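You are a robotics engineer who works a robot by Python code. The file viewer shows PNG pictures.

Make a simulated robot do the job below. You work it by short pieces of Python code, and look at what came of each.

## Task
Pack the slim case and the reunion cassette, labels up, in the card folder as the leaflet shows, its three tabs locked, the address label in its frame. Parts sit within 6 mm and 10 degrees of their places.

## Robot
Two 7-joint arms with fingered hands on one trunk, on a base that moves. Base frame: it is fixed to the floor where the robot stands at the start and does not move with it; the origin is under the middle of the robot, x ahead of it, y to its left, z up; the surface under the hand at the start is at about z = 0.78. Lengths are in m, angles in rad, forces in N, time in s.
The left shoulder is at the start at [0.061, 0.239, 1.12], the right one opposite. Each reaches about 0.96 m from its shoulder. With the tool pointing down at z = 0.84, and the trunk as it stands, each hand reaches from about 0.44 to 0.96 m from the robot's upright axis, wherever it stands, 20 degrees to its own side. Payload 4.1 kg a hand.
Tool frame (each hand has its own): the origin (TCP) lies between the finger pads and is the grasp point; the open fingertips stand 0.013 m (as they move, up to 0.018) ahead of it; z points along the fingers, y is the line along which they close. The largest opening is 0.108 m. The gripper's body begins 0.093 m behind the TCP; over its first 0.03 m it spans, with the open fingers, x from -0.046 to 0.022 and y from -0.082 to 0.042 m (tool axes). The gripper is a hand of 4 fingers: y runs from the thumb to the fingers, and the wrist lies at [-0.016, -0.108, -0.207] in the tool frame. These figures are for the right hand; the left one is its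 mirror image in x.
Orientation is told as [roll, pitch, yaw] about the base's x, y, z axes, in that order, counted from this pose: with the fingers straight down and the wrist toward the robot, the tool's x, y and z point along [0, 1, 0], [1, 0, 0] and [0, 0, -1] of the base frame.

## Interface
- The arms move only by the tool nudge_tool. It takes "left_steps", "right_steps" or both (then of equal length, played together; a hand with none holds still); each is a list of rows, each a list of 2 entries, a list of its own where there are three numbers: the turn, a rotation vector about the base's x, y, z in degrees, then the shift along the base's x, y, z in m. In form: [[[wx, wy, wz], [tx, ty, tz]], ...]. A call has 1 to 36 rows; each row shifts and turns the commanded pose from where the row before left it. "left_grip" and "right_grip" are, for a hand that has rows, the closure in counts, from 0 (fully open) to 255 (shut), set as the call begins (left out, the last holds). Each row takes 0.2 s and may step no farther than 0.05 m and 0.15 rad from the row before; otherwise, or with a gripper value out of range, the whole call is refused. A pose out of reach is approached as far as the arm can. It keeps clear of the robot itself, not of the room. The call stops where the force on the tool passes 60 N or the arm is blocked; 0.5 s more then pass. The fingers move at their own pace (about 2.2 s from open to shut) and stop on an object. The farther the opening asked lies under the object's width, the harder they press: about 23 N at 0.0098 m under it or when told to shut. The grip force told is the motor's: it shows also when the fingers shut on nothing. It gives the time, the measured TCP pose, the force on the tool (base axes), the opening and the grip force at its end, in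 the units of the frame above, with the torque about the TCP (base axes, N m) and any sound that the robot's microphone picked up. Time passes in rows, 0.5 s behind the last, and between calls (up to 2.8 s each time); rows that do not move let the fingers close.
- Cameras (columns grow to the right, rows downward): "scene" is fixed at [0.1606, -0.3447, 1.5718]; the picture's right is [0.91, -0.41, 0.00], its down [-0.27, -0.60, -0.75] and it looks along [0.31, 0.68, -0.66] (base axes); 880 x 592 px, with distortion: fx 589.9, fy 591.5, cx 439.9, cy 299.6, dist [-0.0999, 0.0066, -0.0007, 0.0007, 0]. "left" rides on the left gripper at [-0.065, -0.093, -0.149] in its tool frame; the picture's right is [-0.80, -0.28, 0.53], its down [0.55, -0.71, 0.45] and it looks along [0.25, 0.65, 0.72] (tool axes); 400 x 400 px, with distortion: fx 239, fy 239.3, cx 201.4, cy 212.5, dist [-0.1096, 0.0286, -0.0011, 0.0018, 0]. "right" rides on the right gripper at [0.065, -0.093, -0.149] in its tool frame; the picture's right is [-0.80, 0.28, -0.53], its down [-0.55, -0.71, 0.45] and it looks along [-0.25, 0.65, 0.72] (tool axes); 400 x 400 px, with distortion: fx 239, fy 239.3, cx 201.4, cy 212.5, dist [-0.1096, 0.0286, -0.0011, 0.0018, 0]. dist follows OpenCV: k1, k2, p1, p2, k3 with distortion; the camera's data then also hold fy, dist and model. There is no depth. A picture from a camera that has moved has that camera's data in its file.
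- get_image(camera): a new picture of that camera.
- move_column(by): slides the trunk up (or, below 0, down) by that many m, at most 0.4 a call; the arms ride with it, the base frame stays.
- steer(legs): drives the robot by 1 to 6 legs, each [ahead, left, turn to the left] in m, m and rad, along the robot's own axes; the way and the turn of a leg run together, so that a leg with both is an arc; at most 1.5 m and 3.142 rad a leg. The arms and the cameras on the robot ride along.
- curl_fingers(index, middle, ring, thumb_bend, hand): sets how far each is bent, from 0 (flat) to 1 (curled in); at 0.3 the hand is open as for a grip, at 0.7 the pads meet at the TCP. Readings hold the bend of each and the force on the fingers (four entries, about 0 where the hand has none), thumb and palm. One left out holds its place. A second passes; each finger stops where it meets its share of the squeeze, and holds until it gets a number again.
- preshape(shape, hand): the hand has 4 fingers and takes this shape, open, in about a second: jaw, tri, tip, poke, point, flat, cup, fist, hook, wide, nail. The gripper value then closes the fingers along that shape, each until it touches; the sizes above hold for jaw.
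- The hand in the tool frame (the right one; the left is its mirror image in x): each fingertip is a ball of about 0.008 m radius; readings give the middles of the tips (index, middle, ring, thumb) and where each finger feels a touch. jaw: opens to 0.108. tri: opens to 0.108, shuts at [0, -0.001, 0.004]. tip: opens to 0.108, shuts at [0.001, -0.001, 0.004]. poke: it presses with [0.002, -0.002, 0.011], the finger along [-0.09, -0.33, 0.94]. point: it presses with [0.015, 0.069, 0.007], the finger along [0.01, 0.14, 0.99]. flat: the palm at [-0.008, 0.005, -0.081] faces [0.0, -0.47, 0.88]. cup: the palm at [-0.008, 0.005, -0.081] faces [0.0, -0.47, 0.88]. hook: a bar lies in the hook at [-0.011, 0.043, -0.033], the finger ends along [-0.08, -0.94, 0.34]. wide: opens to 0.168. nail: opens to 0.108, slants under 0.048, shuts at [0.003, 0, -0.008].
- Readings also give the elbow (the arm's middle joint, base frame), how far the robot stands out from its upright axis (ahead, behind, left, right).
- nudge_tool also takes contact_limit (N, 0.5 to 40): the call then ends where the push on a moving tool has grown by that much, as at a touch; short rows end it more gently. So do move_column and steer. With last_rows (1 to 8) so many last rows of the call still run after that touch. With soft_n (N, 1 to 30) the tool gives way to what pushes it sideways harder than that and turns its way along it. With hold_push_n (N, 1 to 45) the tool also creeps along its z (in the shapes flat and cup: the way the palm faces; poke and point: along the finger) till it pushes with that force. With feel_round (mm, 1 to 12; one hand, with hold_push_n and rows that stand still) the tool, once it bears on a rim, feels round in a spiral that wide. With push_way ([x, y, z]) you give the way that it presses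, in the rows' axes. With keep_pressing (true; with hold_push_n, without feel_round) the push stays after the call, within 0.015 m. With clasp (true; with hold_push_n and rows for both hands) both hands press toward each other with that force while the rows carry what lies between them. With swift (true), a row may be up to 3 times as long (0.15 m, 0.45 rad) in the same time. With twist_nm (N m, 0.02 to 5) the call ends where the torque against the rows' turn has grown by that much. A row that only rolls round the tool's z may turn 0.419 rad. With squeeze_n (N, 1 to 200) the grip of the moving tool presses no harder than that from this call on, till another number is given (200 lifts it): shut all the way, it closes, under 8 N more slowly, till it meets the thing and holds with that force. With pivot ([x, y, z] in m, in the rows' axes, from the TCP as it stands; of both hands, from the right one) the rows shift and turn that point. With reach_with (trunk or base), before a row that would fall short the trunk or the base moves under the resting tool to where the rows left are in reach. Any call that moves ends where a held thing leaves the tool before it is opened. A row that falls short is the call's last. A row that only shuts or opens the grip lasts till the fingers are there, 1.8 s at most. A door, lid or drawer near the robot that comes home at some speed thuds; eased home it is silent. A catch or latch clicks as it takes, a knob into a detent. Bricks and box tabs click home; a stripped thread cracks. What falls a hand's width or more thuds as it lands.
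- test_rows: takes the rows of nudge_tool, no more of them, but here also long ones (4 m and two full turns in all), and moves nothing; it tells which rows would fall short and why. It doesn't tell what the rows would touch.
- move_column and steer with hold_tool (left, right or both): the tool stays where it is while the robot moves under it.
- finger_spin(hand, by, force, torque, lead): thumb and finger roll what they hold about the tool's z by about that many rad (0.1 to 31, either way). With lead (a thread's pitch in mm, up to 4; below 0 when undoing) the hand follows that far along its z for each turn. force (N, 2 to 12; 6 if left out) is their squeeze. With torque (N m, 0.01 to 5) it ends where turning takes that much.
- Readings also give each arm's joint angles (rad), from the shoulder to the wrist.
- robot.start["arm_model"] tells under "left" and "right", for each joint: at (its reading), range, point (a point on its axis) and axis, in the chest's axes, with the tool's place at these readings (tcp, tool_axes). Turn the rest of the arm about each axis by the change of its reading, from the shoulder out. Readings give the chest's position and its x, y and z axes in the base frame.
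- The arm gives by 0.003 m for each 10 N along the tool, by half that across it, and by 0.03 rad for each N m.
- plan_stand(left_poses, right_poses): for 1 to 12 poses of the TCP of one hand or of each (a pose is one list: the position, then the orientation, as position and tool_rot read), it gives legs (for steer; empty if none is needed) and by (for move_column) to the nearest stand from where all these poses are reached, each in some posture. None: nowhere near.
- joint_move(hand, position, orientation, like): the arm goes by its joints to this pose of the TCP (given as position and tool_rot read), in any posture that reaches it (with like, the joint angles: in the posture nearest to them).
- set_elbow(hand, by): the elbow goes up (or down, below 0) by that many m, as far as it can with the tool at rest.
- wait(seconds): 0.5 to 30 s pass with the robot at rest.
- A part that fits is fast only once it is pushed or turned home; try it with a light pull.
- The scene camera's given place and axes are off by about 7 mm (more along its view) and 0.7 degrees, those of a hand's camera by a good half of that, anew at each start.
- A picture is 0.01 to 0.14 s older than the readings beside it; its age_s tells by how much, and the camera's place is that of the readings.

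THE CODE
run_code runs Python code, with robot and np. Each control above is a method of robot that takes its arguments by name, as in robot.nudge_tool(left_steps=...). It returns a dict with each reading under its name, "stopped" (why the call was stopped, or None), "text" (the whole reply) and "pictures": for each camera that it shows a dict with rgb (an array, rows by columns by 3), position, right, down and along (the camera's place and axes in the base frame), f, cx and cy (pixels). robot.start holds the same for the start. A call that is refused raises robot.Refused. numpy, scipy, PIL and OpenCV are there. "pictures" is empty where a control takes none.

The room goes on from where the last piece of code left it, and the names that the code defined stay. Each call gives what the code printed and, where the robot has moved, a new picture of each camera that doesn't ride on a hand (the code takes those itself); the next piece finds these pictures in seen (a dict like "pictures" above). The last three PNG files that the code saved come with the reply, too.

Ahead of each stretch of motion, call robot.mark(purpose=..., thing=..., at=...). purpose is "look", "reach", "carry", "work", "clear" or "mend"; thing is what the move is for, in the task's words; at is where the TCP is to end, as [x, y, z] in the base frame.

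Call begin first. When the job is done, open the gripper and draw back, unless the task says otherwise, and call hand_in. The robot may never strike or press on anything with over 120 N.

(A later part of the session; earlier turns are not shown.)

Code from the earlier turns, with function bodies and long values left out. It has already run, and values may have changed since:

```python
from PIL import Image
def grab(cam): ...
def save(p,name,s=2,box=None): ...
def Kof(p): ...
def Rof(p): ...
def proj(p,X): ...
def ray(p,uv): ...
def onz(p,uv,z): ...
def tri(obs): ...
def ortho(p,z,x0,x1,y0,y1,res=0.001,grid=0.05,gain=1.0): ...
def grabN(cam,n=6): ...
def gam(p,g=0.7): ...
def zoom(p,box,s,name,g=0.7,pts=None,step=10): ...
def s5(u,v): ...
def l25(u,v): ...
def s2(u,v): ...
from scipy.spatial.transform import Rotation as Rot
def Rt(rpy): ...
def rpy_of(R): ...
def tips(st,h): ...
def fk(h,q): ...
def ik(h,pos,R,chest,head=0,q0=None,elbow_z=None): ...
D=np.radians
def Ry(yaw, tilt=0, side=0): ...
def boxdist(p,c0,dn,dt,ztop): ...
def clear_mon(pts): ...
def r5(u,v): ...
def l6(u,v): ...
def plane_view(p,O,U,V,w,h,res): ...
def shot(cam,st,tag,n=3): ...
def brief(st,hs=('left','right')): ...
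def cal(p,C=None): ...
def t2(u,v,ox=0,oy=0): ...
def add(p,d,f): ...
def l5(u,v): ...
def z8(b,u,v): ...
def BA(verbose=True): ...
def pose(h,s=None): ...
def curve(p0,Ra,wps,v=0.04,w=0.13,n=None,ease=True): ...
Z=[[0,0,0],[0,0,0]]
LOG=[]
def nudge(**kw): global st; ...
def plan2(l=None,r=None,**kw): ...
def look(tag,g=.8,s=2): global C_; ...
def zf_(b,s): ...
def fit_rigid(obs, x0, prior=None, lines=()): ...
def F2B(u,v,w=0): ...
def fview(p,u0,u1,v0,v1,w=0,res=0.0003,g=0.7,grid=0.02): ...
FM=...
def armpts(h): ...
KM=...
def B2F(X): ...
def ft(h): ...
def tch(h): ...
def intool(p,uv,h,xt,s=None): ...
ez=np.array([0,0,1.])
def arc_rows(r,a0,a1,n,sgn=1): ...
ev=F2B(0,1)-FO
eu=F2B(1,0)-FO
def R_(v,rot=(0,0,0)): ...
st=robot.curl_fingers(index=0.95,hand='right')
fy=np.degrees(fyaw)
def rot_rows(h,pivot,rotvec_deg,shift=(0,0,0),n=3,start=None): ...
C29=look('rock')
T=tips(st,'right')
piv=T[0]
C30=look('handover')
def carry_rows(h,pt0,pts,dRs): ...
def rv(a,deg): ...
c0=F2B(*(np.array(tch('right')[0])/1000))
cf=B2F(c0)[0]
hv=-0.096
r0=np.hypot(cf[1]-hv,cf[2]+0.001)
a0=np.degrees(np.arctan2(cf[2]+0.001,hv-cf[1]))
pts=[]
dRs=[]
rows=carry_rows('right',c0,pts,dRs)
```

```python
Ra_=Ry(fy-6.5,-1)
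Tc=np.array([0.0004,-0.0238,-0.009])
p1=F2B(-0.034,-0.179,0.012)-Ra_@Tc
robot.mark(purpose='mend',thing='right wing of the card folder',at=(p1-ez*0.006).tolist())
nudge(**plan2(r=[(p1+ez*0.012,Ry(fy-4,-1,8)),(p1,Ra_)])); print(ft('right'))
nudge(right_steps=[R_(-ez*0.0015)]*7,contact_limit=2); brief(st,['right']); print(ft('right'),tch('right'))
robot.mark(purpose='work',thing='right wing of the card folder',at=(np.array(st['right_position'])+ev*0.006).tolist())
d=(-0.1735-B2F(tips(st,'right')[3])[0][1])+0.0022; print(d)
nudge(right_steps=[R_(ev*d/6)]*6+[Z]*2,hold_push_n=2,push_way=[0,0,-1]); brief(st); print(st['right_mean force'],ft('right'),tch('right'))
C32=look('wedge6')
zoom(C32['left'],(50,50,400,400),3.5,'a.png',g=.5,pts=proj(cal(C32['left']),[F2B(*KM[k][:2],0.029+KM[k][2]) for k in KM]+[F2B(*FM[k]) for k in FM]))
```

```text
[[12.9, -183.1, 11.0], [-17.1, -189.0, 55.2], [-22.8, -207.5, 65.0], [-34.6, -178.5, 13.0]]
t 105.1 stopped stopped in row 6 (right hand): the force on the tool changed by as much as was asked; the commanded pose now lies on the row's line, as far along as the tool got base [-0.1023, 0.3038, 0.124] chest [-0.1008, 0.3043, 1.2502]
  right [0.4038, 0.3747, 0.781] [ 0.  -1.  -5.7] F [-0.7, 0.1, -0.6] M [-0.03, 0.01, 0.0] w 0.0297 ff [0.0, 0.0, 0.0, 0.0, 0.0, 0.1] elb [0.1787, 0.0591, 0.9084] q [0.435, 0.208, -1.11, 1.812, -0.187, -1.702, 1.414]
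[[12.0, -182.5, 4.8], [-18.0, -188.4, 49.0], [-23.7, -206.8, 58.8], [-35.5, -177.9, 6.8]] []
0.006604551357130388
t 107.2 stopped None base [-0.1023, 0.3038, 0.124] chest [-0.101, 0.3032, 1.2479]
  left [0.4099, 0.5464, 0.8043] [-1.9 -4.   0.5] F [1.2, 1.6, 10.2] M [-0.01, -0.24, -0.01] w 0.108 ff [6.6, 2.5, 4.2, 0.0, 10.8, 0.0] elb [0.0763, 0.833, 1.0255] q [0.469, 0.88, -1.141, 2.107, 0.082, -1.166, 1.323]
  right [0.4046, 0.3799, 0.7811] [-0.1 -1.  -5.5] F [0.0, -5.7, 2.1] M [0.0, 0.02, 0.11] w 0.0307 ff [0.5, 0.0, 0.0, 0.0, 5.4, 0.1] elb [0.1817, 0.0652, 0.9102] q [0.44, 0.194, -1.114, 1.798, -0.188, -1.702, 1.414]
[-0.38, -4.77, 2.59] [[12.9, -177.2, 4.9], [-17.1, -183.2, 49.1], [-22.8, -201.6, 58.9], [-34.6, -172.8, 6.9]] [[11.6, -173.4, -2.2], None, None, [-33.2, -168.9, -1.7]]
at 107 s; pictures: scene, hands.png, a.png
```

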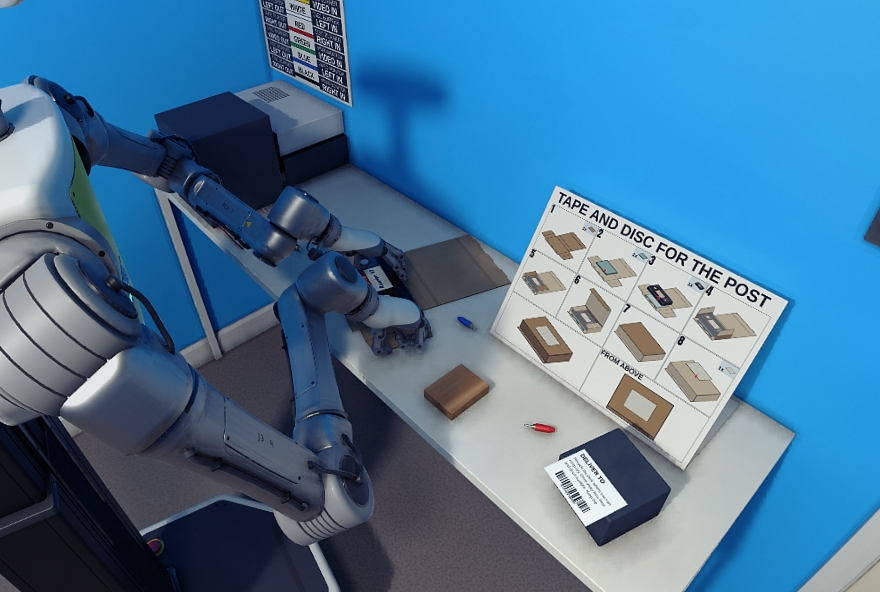

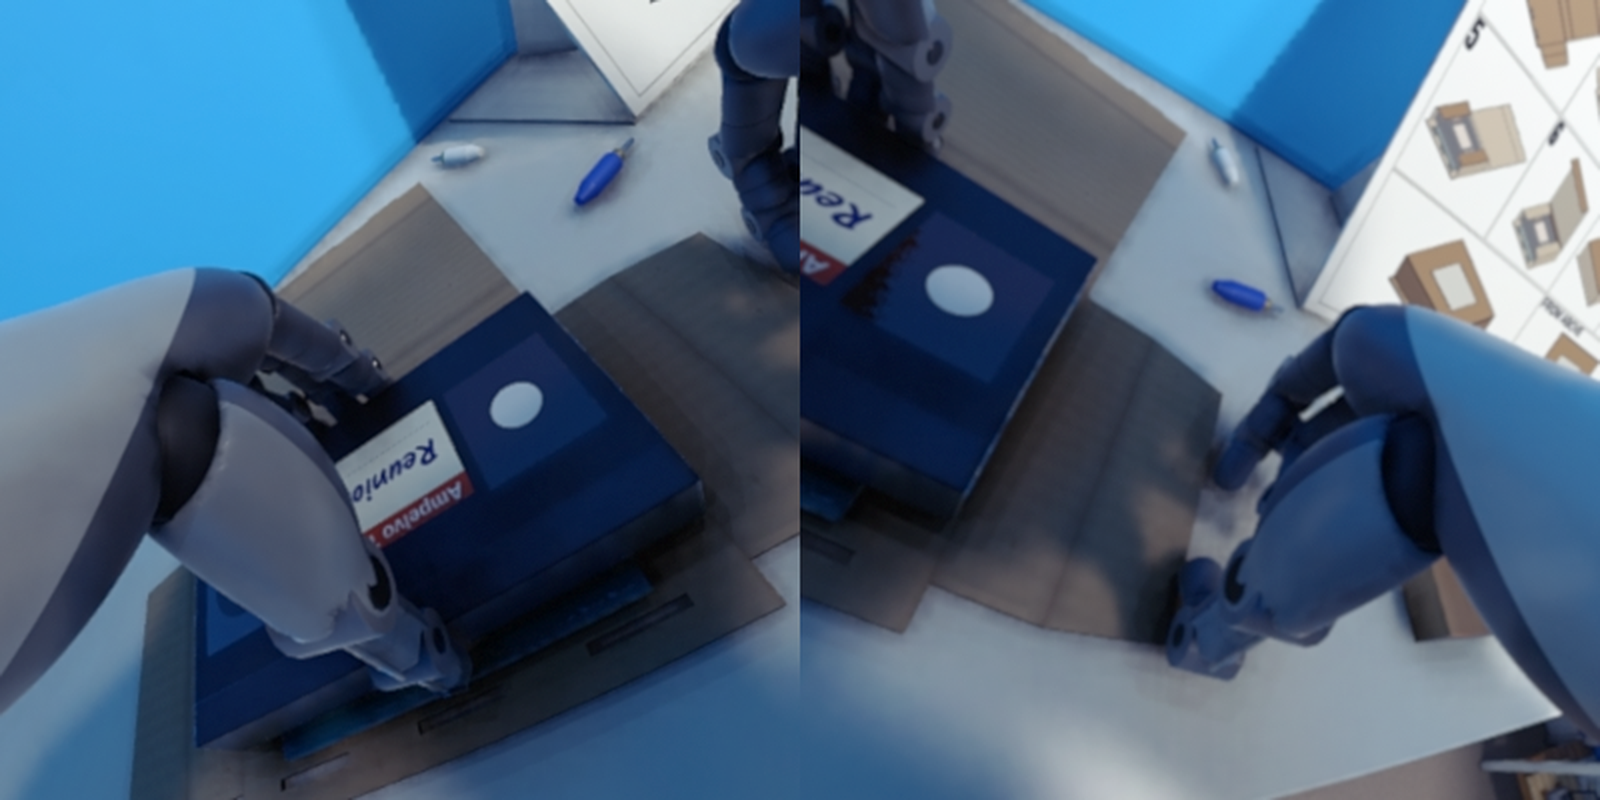

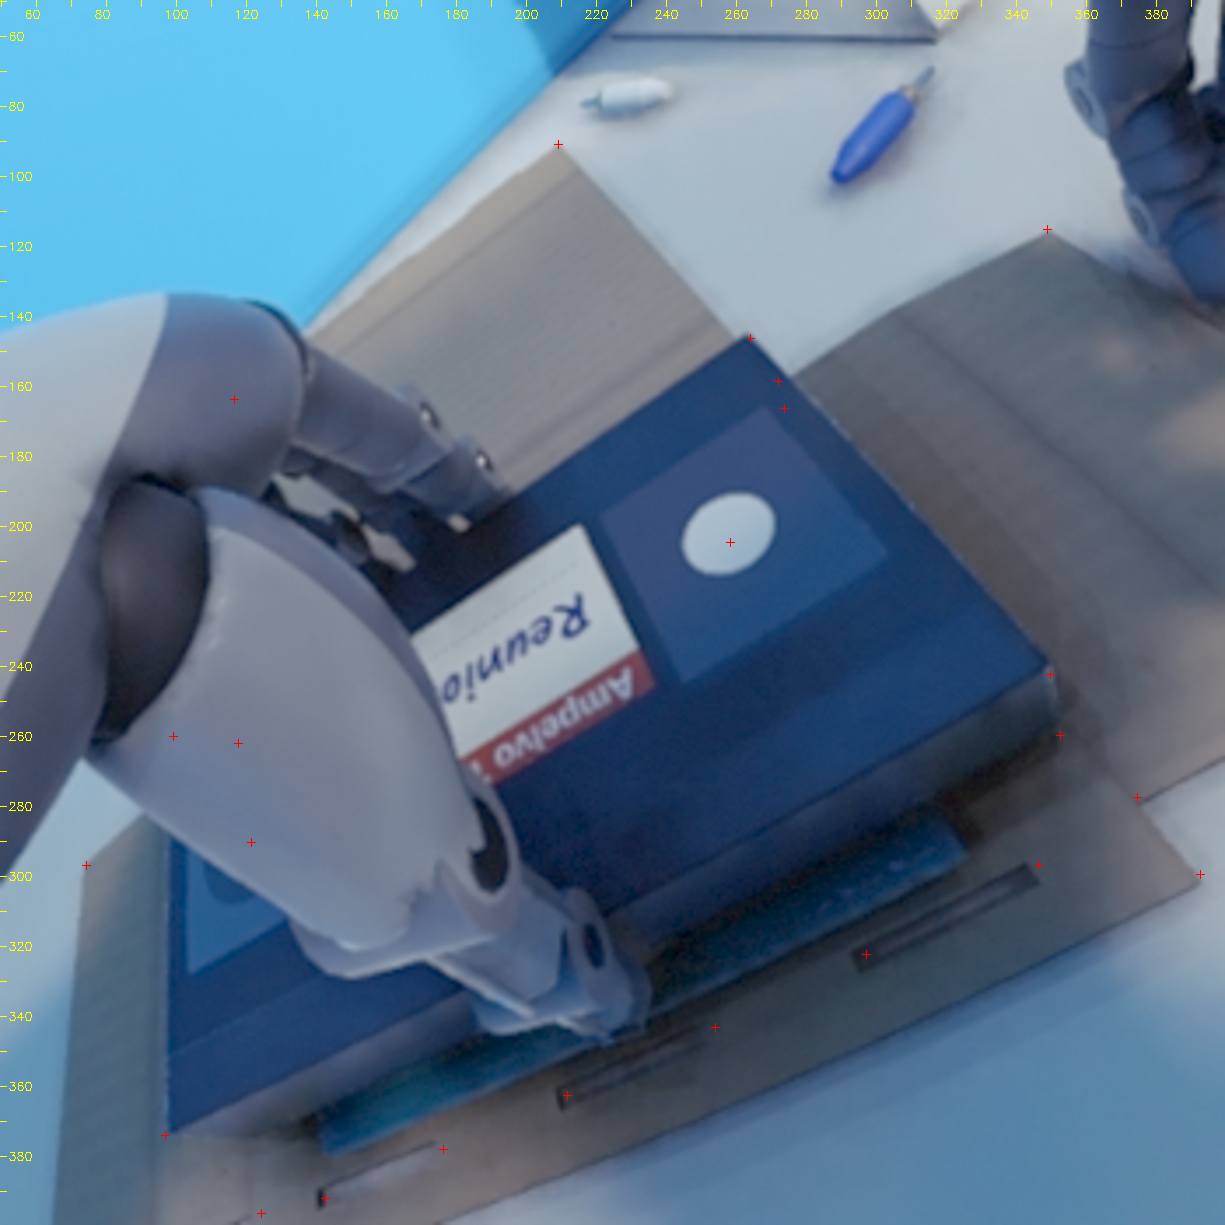

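```python
look('c1')
Image.fromarray(gam(C_['scene'],0.8)).resize((1760,1184),Image.LANCZOS).save('scene.png')
print(ft('right'),tch('right'),ft('left'),tch('left'))
```

```text
[[12.9, -177.2, 4.9], [-17.1, -183.2, 49.1], [-22.8, -201.6, 58.9], [-34.6, -172.8, 6.9]] [[11.6, -173.4, -2.2], None, None, [-33.2, -168.9, -1.7]] [[61.3, -19.2, 23.0], [60.6, -0.5, 23.9], [59.2, 17.1, 24.0], [-53.3, -3.8, 13.6]] [[54.1, -19.5, 29.7], [54.7, -1.2, 23.0], [53.7, 17.9, 25.9], [-49.7, -3.4, 27.9]]
at 107 s; pictures: hands.png, scene.png
```

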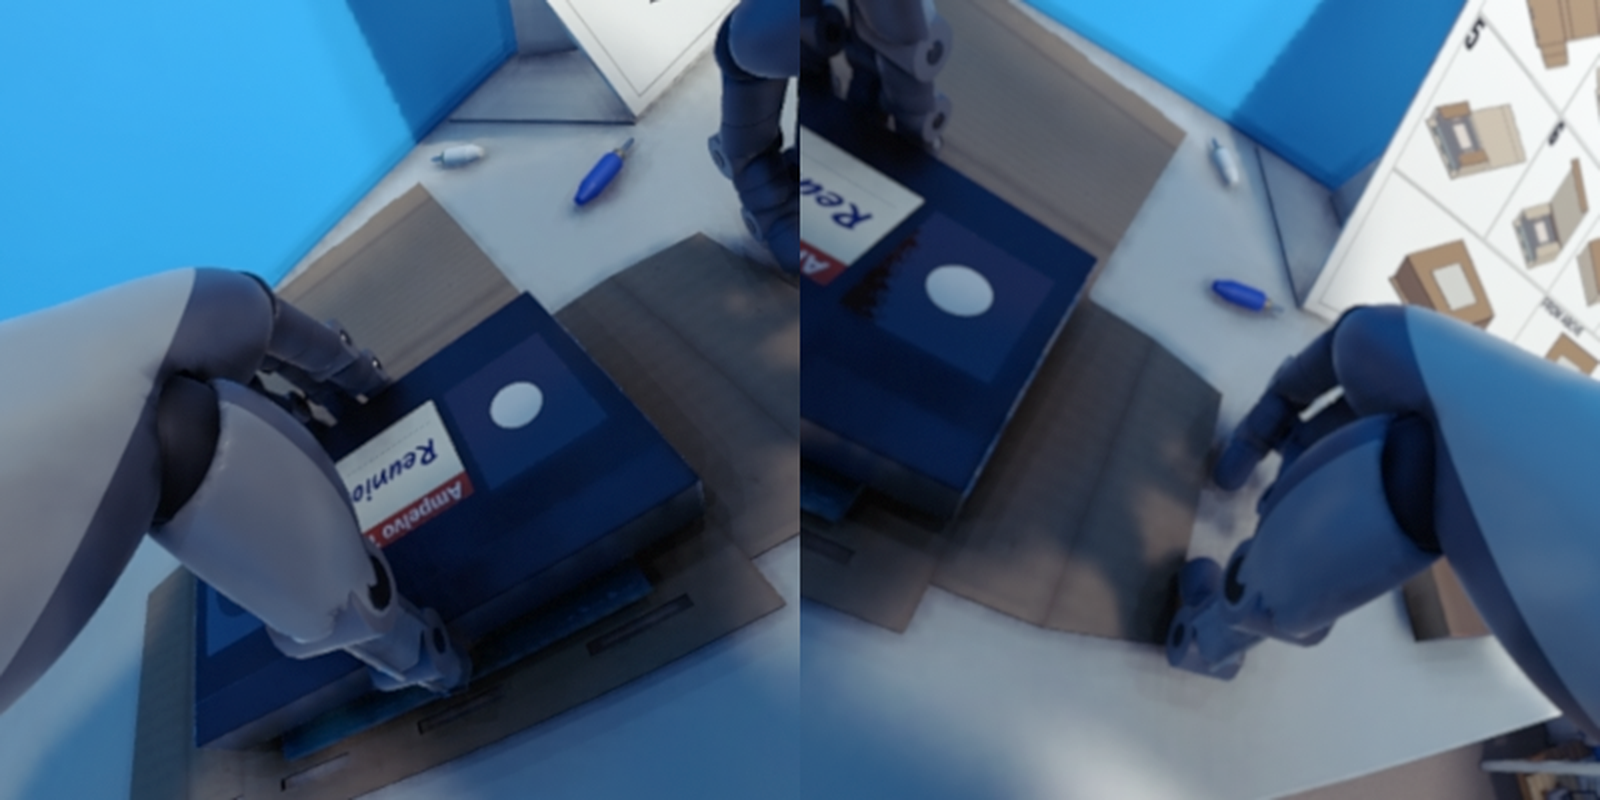

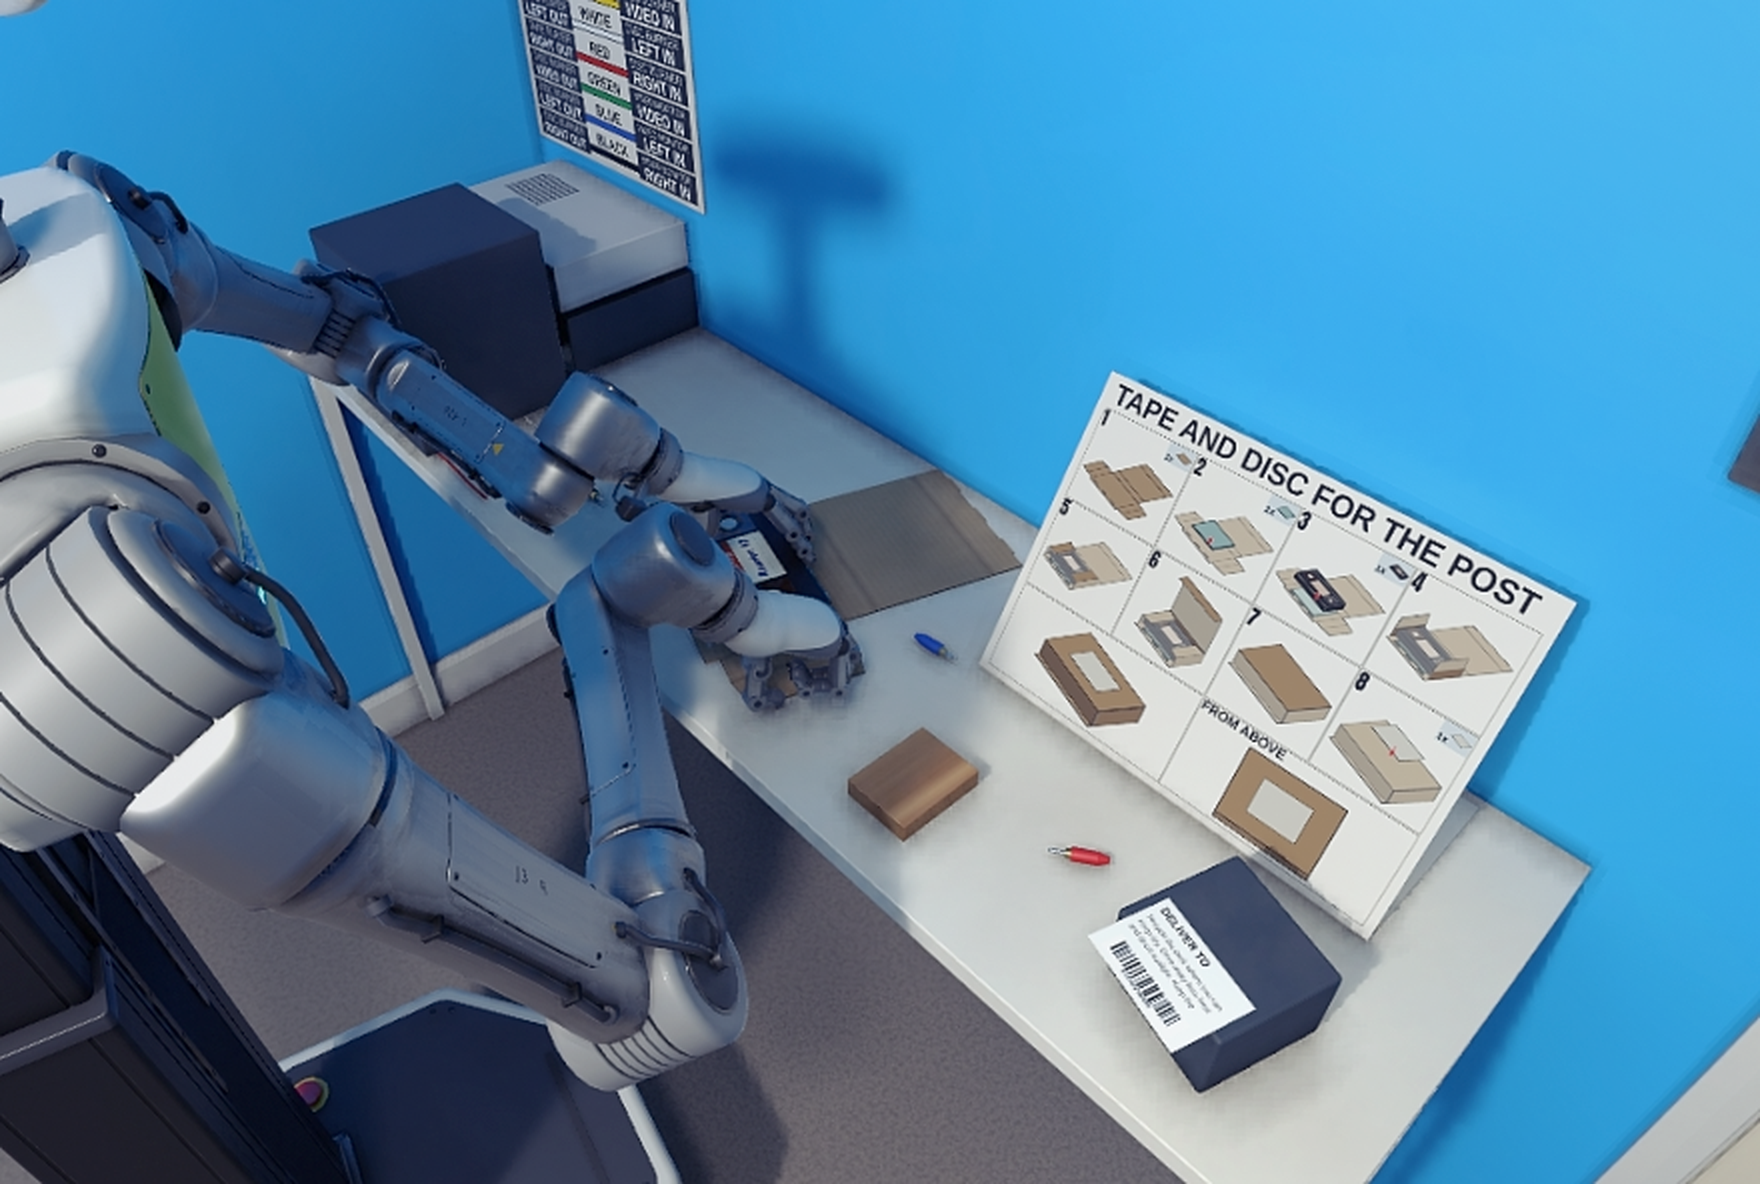

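```python
T=tips(st,'right'); piv=T[0]-ez*0.009-eu*0.003
rows=[R_(ez*0.0015)]+rot_rows('right',piv,ev*12.5,shift=ev*0.0005,n=5)+[Z]*2
p0,_=pose('right')
robot.mark(purpose='work',thing='right side wall of the card folder',at=(p0+np.sum([r[1] for r in rows],0)).tolist())
nudge(right_steps=rows); brief(st); print(st['right_mean force'],st.get('left_still pressing with')); print(ft('right'),tch('right'))
look('c2')
```

```text
t 109.3 stopped None base [-0.1023, 0.3038, 0.124] chest [-0.1008, 0.3032, 1.2479]
  left [0.4099, 0.5464, 0.8042] [-1.9 -4.   0.5] F [0.5, 1.6, 9.6] M [0.01, -0.22, 0.02] w 0.1081 ff [6.7, 2.5, 4.3, 0.1, 11.2, 0.1] elb [0.0761, 0.8321, 1.0244] q [0.469, 0.88, -1.141, 2.107, 0.082, -1.168, 1.323]
  right [0.4046, 0.3798, 0.7865] [-1.3 11.5 -5.3] F [-1.9, -5.7, 0.1] M [0.03, 0.0, 0.15] w 0.0308 ff [0.1, 0.0, 0.1, 0.1, 6.1, 0.0] elb [0.1911, 0.0869, 0.9169] q [0.476, 0.15, -0.979, 1.778, 0.038, -1.791, 1.304]
[-1.07, -5.66, -0.05] 12
[[13.8, -177.2, 5.1], [-5.8, -183.4, 54.7], [-9.1, -201.9, 65.4], [-33.1, -173.3, 17.5]] [None, None, None, [-31.4, -170.1, 6.9]]
at 109 s; pictures: scene, hands.png
```

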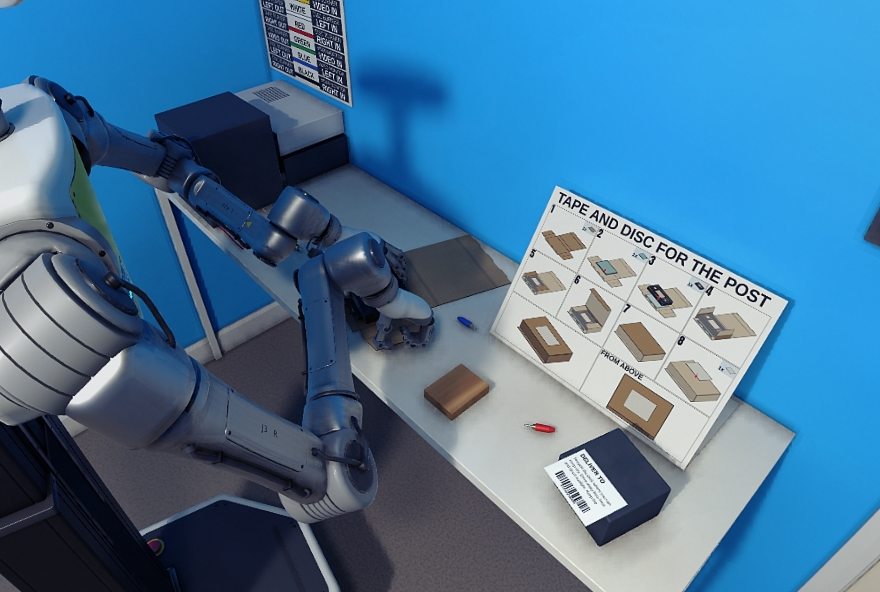

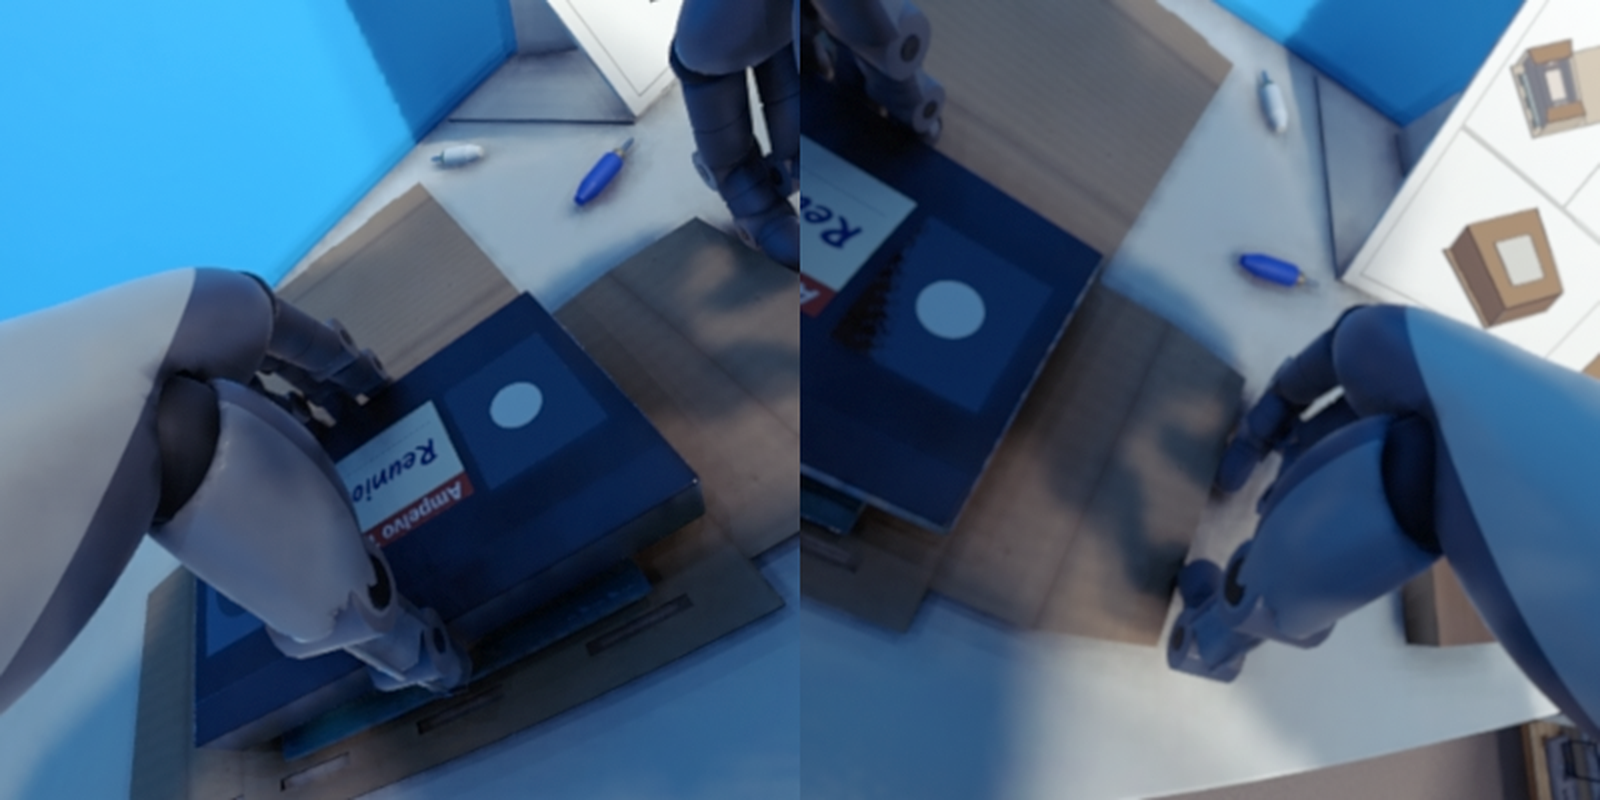

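```python
T=tips(st,'right'); piv=T[3]+(T[0]-T[3])/3
r1=rot_rows('right',piv,ez*3.4,n=3)
p0,Ra=pose('right'); p1=p0+np.sum([r[1] for r in r1],0); dR=rv(ez,3.4); I1=piv+dR.apply(T[0]-piv)
r2=rot_rows('right',I1,ez*3.6,n=3,start=(p1,dR.as_matrix()@Ra))
rows=r1+r2+[Z]*2
robot.mark(purpose='work',thing='right side wall of the card folder',at=(p0+np.sum([r[1] for r in rows],0)).tolist())
nudge(right_steps=rows); brief(st); print(st['right_mean force'],st.get('left_still pressing with')); print(ft('right'),tch('right'))
look('c3')
```

```text
t 111.4 stopped None base [-0.1023, 0.3038, 0.124] chest [-0.1005, 0.3034, 1.2481]
  left [0.4099, 0.5465, 0.8042] [-1.7 -3.8  0.5] F [0.6, 2.5, 10.0] M [0.0, -0.23, 0.02] w 0.1075 ff [7.5, 1.8, 4.1, 0.1, 11.6, 0.1] elb [0.0751, 0.8351, 1.0269] q [0.469, 0.88, -1.141, 2.107, 0.082, -1.168, 1.323]
  right [0.4071, 0.3788, 0.7871] [-1.5 11.2  0.8] F [-0.5, -2.9, -1.0] M [-0.02, -0.03, -0.11] w 0.031 ff [3.2, 0.1, 0.0, 0.0, 0.0, 0.0] elb [0.2277, 0.0535, 0.937] q [0.564, 0.253, -1.089, 1.824, 0.166, -1.731, 1.351]
[-0.27, -3.72, -0.18] 12
[[16.2, -175.7, 7.3], [-2.8, -183.7, 55.4], [-4.1, -202.4, 66.2], [-30.0, -177.3, 17.9]] [[17.6, -170.2, 6.7], None, None, None]
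at 111 s; pictures: scene, hands.png
```

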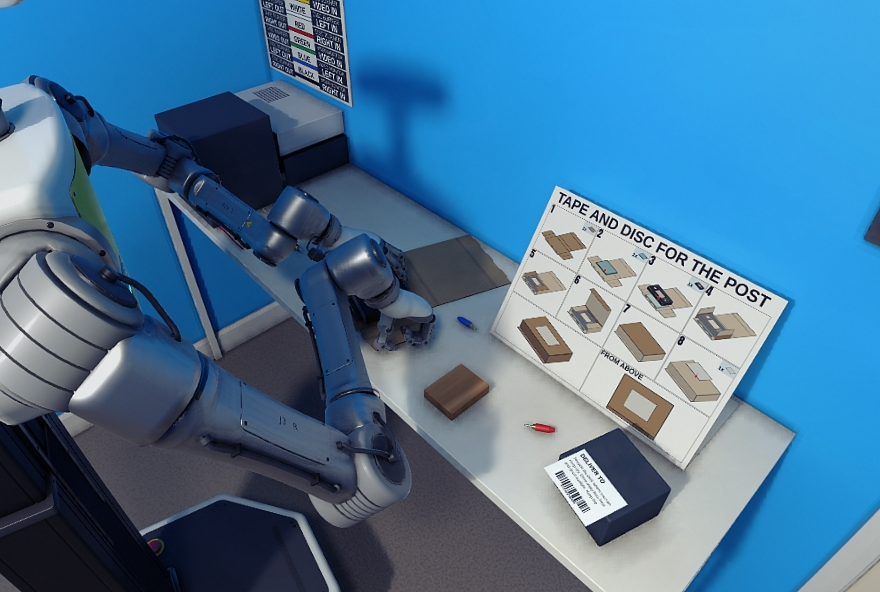

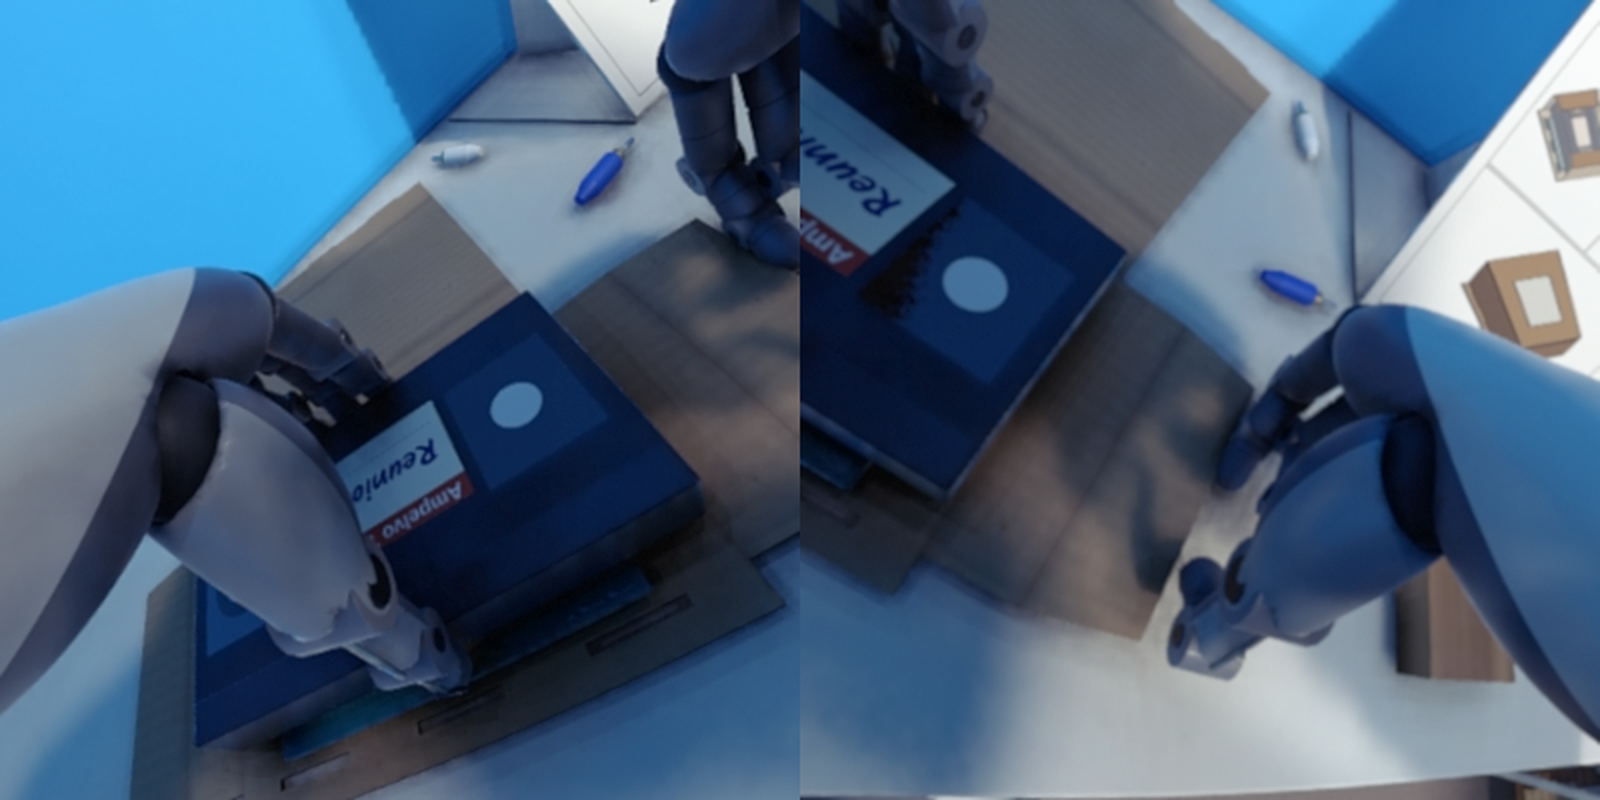

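```python
rows=arc_rows(0.071,7,30,11)+[Z]*2
p0,_=pose('right')
robot.mark(purpose='work',thing='right side wall of the card folder',at=(p0+np.sum([r[1] for r in rows],0)).tolist())
way=ev*np.cos(D(18))-ez*np.sin(D(18))
nudge(right_steps=rows,hold_push_n=4.2,push_way=way.tolist()); brief(st); print(st['right_mean force'],st.get('left_still pressing with')); print(ft('right'),tch('right'))
look('c4')
```

```text
t 114.5 stopped None base [-0.1023, 0.3038, 0.124] chest [-0.1007, 0.3059, 1.2486]
  left [0.4101, 0.5465, 0.8042] [-1.8 -4.1  0.4] F [1.7, 1.3, 8.2] M [0.0, -0.3, 0.02] w 0.1074 ff [7.5, 1.8, 3.8, 0.0, 11.4, 0.0] elb [0.0744, 0.8304, 1.0252] q [0.469, 0.878, -1.141, 2.108, 0.08, -1.169, 1.325]
  right [0.4056, 0.393, 0.8132] [-1.6 11.1  1. ] F [-0.1, 0.4, -0.2] M [0.02, 0.0, 0.03] w 0.0299 ff [0.0, 0.0, 0.1, 0.1, 0.1, 0.0] elb [0.2355, 0.073, 0.9454] q [0.595, 0.22, -1.066, 1.848, 0.182, -1.801, 1.344]
[0.12, -0.06, 0.15] 12
[[15.1, -161.4, 32.1], [-4.2, -169.4, 81.5], [-5.5, -188.1, 92.3], [-31.3, -163.1, 43.9]] []
at 114 s; pictures: scene, hands.png
```

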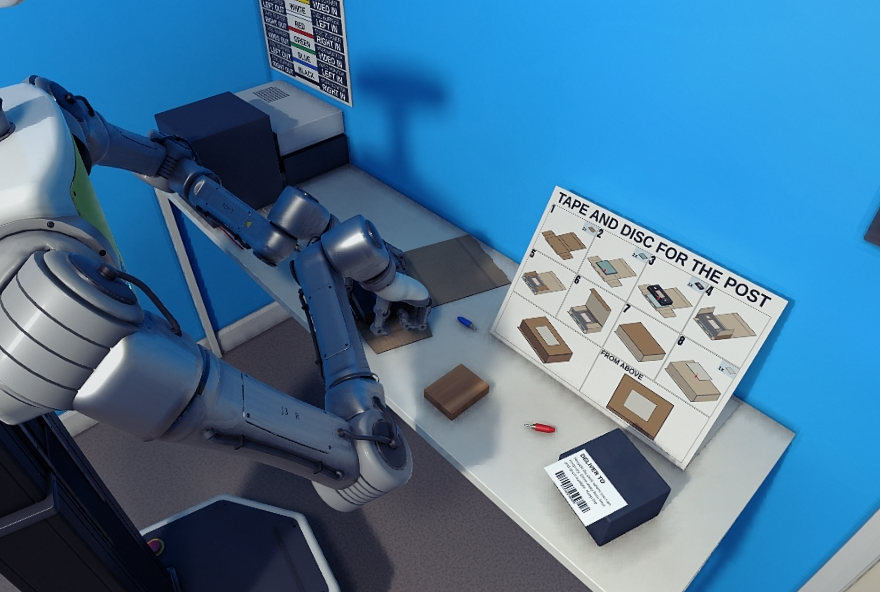

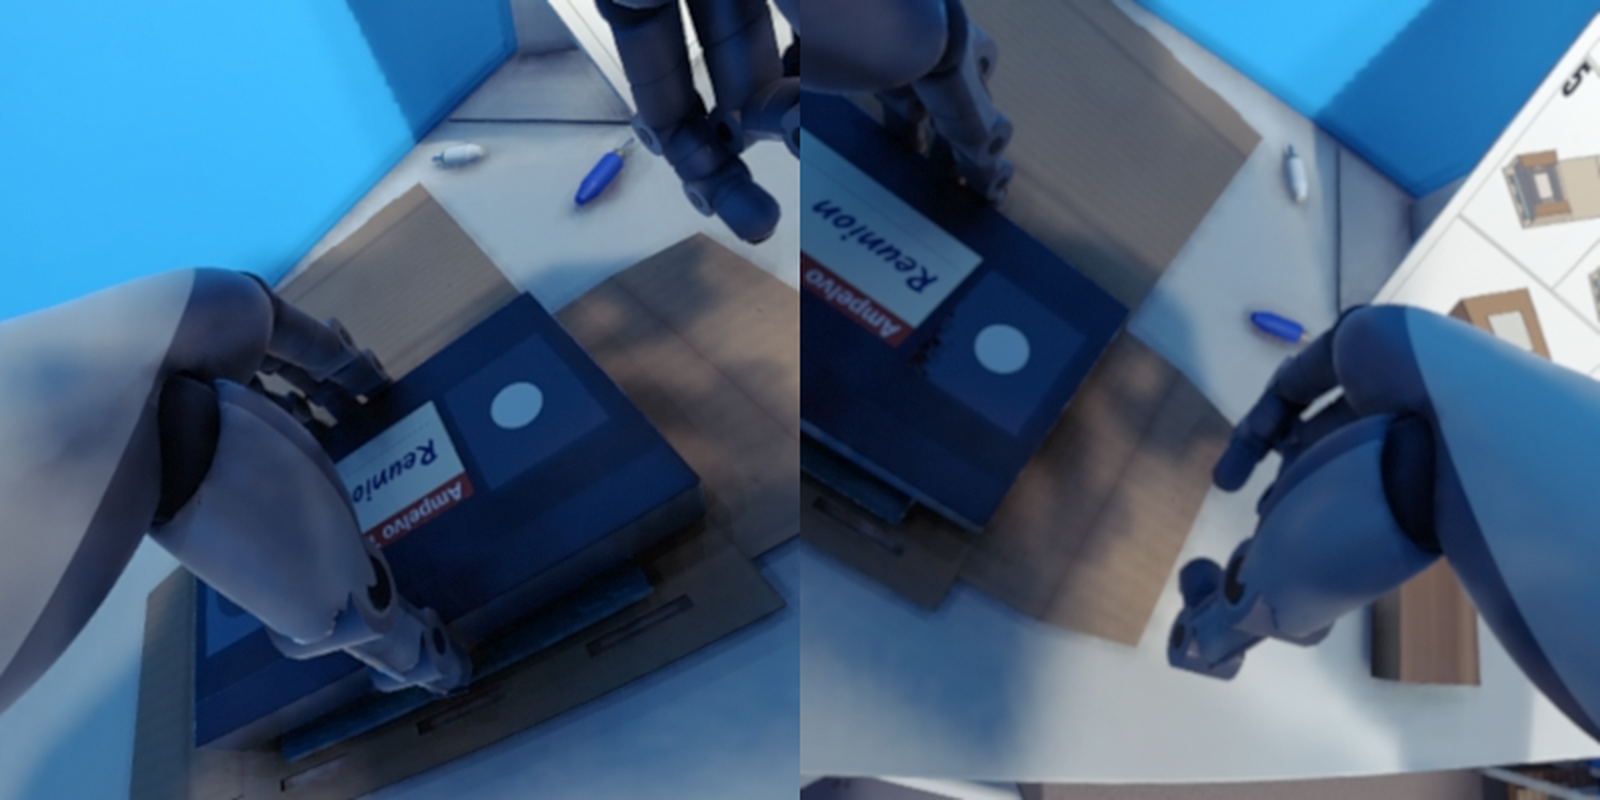

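```python
print(st['text'][-900:])
for kw,s in LOG[-22:]:
    if 'right_steps' in kw:
        p=np.array(s['right_position'])
        print(s['t'],{k:v for k,v in kw.items() if 'steps' not in k},len(kw['right_steps']),np.degrees(s['right_tool_rot']).round(1),(B2F(p)[0]*1000).round(1),'F',s.get('right_mean force'),s['right_contact_force'])
        print('     tips',s['right_fingertips'][0],s['right_fingertips'][3],'touch',s.get('right_touch'),'ff',s['right_finger forces'])
zoom(C_['left']['rgb'],(270,0,400,150),7,'a.png',g=0.55)
```

```text
: [0.4056, 0.393, 0.8132]
right_tool_rot: [-0.028, 0.193, 0.018]
right_contact_force: [-0.1, 0.4, -0.2]
right_mean force: [0.12, -0.06, 0.15]
right_moment: [0.02, 0.0, 0.03]
right_grip_width: 0.0299
right_finger_force: 0.0
right_shape: nail
right_bend: [0.66, 0.93, 0.95, 0.28]
right_finger forces: [0.0, 0.0, 0.1, 0.1, 0.1, 0.0]
right_fingertips: [[0.0009, 0.0235, -0.0066], [-0.0083, -0.0049, -0.0511], [-0.0273, -0.0083, -0.0609], [-0.0008, -0.0243, -0.0092]]
right_joint angles: [0.595, 0.22, -1.066, 1.848, 0.182, -1.801, 1.344]
right_elbow: [0.2355, 0.073, 0.9454]
right joints allow a turn about the tool's z of: [0.349, -4.363]
trunk travel left (down, up): [-0.756, 0.184]
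robot x, y, heading: [-0.1023, 0.3038, 0.124]
stands out: [0.622, 0.289, 0.577, 0.34]
chest position: [-0.1007, 0.3059, 1.2486]
chest axes: [[0.9923, 0.1236, -0.0026], [-0.1236, 0.9923, -0.0011], [0.0025, 0.0014, 1.0]]
72.3 {'hold_push_n': 3, 'push_way': [0, 0, -1]} 3 [ 0.5  2.7 90.8] [   0.2 -160.6   -3.3] F [-0.26, 0.52, 2.74] [0.0, 1.2, 2.9]
     tips [0.0046, -0.0127, -0.0527] [0.0014, -0.0171, -0.0099] touch [None, None, None, [0.0062, -0.0139, 0.0005]] ff [0.1, 0.1, 0.0, 0.0, 3.4, 0.1]
74.2 {'hold_push_n': 3, 'push_way': [0, 0, -1]} 7 [ 0.5  2.7 90.8] [   0.8 -155.5   -4.2] F [-0.17, -2.3, 3.44] [-0.5, -1.3, 3.0]
     tips [0.0046, -0.0127, -0.0527] [-0.0007, -0.0206, -0.009] touch [None, None, None, [0.0025, -0.0177, -0.0003]] ff [0.1, 0.1, 0.0, 0.0, 3.6, 0.0]
75.9 {'hold_push_n': 3, 'push_way': [0, 0, -1]} 6 [ 0.5  2.8 90.6] [   1.  -152.2   -2.4] F [-2.61, -4.82, 4.25] [-2.7, -4.7, 4.2]
     tips [0.0046, -0.0127, -0.0527] [-0.0004, -0.0232, -0.0078] touch [None, None, None, [-0.0013, -0.0207, 0.0011]] ff [0.0, 0.0, 0.0, 0.0, 7.9, 0.1]
78.2 {} 9 [ 0.3  2.9 90.6] [   1.9 -131.9   46.9] F None [0.0, 0.0, -0.1]
     tips [0.0046, -0.0127, -0.0527] [-0.0002, -0.0193, -0.0095] touch None ff [0.0, 0.1, 0.0, 0.0, 0.0, 0.0]
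79.7 {} 5 [ -0.1 -10.   91.3] [  -0.6 -161.8    7.2] F None [0.1, 0.3, 0.3]
     tips [0.0046, -0.0127, -0.0527] [-0.0002, -0.0193, -0.0095] touch None ff [0.0, 0.1, 0.0, 0.0, 0.0, 0.0]
81.5 {'contact_limit': 2} 7 [-0.1 -9.9 91.3] [  -0.  -162.8    0.4] F None [-0.1, 0.3, 0.4]
     tips [0.0046, -0.0127, -0.0527] [-0.0002, -0.0193, -0.0095] touch [None, None, None, [0.0052, -0.0159, 0.0007]] ff [0.0, 0.0, 0.0, 0.1, 0.4, 0.1]
83.6 {'hold_push_n': 2, 'push_way': [0, 0, -1]} 8 [-0.1 -9.7 91. ] [  -1.5 -152.5    3.7] F [-2.49, -5.34, 4.69] [-2.6, -6.2, 5.0]
     tips [0.0046, -0.0127, -0.0527] [-0.0005, -0.0231, -0.0074] touch [None, None, None, [-0.001, -0.0202, 0.0024]] ff [0.1, 0.0, 0.0, 0.1, 8.7, 0.0]
85.5 {} 7 [ 0.2 -9.5 91. ] [   0.7 -148.9   18.3] F [-1.06, -4.01, -0.28] [-1.0, -4.9, 0.1]
     tips [0.0046, -0.0127, -0.0527] [-0.0009, -0.0261, -0.0057] touch [None, None, None, [-0.0056, -0.0222, 0.0018]] ff [0.1, 0.0, 0.1, 0.1, 4.1, 0.0]
87.2 {} 6 [ 0.1 -9.6 91.2] [  -0.5 -139.1   34.8] F [0.11, -0.01, 0.32] [0.4, -0.1, -0.3]
     tips [0.0046, -0.0127, -0.0527] [-0.0004, -0.0218, -0.007] touch None ff [0.0, 0.0, 0.0, 0.1, 0.0, 0.1]
90.7 {'right_grip': 182, 'squeeze_n': 25} 15 [-0.3 -1.4 -5.4] [   2.7 -183.8   18.6] F None [0.4, 0.8, -0.5]
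     tips [0.0008, 0.0236, -0.0088] [0.0004, -0.0238, -0.0091] touch None ff [0.0, 0.1, 0.0, 0.1, 0.0, 0.1]
92.8 {'contact_limit': 2} 10 [ 0.1 -1.3 -5.5] [   3.4 -184.8   -1.9] F None [-0.9, 0.4, -0.4]
     tips [0.0008, 0.0236, -0.0088] [0.0004, -0.0238, -0.0091] touch [None, None, None, [0.0042, -0.0201, 0.001]] ff [0.0, 0.0, 0.0, 0.1, 0.4, 0.0]
94.5 {'hold_push_n': 2, 'push_way': [0, 0, -1]} 6 [ 0.1 -1.3 -5.5] [   3.3 -179.5   -2.3] F [0.17, -1.24, 1.97] [-0.2, -1.4, 1.2]
     tips [0.0008, 0.0236, -0.0088] [0.0004, -0.0238, -0.0091] touch [None, None, None, [0.0041, -0.0207, -0.0002]] ff [0.1, 0.0, 0.0, 0.0, 1.9, 0.0]
96.2 {'hold_push_n': 2, 'push_way': [0, 0, -1]} 6 [-0.3 -1.3 -5.3] [   2.1 -177.7   -1.5] F [-0.17, -6.38, 2.14] [1.1, -6.1, 1.3]
     tips [0.0008, 0.0236, -0.0088] [0.0004, -0.0238, -0.0091] touch [None, None, None, [0.0042, -0.0213, 0.0001]] ff [0.0, 0.0, 0.0, 0.1, 6.6, 0.0]
98.1 {} 7 [-1.7 10.3 -5.4] [   3.5 -176.3    2.9] F [-1.01, -3.88, -0.16] [-1.8, -4.0, 0.4]
     tips [0.0008, 0.0236, -0.0088] [-0.0002, -0.0248, -0.0093] touch [None, None, None, [0.0043, -0.0209, -0.0002]] ff [0.2, 0.0, 0.0, 0.1, 4.0, 0.1]
99.8 {} 6 [-1.9 10.7  0.2] [   3.8 -176.7    4.3] F [-0.13, -2.49, -0.19] [-0.7, -3.4, -0.6]
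     tips [0.001, 0.0235, -0.0064] [0.0004, -0.0225, -0.0088] touch [[0.0072, 0.0247, -0.0067], None, None, None] ff [2.3, 0.0, 0.0, 0.1, 0.0, 0.0]
101.9 {} 8 [26.7 -1.7  3.3] [   4.8 -164.3   22.9] F [0.1, 0.21, 0.27] [0.1, 0.5, 0.6]
     tips [0.001, 0.0235, -0.0064] [0.0001, -0.0242, -0.0092] touch None ff [0.0, 0.1, 0.0, 0.0, 0.0, 0.0]
103.4 {} 5 [ 0.  -1.  -5.7] [ -10.4 -181.4    4.2] F None [-0.2, -0.1, -0.4]
     tips [0.001, 0.0235, -0.0064] [0.0001, -0.0242, -0.0092] touch None ff [0.1, 0.0, 0.0, 0.1, 0.0, 0.0]
105.1 {'contact_limit': 2} 7 [ 0.  -1.  -5.7] [ -11.3 -180.8   -2. ] F None [-0.7, 0.1, -0.6]
     tips [0.001, 0.0235, -0.0064] [0.0001, -0.0242, -0.0092] touch None ff [0.0, 0.0, 0.0, 0.0, 0.0, 0.1]
107.2 {'hold_push_n': 2, 'push_way': [0, 0, -1]} 8 [-0.1 -1.  -5.5] [ -10.4 -175.6   -1.9] F [-0.38, -4.77, 2.59] [0.0, -5.7, 2.1]
     tips [0.001, 0.0235, -0.0064] [0.0001, -0.0242, -0.0092] touch [[0.0046, 0.0217, 0.0007], None, None, [0.0041, -0.0233, -0.0006]] ff [0.5, 0.0, 0.0, 0.0, 5.4, 0.1]
109.3 {} 8 [-1.3 11.5 -5.3] [ -10.4 -175.7    3.5] F [-1.07, -5.66, -0.05] [-1.9, -5.7, 0.1]
     tips [0.001, 0.0235, -0.0064] [-0.0003, -0.0251, -0.0092] touch [None, None, None, [0.0033, -0.0217, 0.0009]] ff [0.1, 0.0, 0.1, 0.1, 6.1, 0.0]
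111.4 {} 8 [-1.5 11.2  0.8] [  -8.  -176.7    4.1] F [-0.27, -3.72, -0.18] [-0.5, -2.9, -1.0]
     tips [0.0009, 0.0231, -0.0079] [-0.0008, -0.0243, -0.0092] touch [[0.0064, 0.0246, -0.0077], None, None, None] ff [3.2, 0.1, 0.0, 0.0, 0.0, 0.0]
114.5 {'hold_push_n': 4.2, 'push_way': [-0.014710029247487336, 0.9509427491847297, -0.3090169943749474]} 13 [-1.6 11.1  1. ] [  -9.2 -162.5   30.2] F [0.12, -0.06, 0.15] [-0.1, 0.4, -0.2]
     tips [0.0009, 0.0235, -0.0066] [-0.0008, -0.0243, -0.0092] touch None ff [0.0, 0.0, 0.1, 0.1, 0.1, 0.0]
at 114 s; pictures: a.png
```

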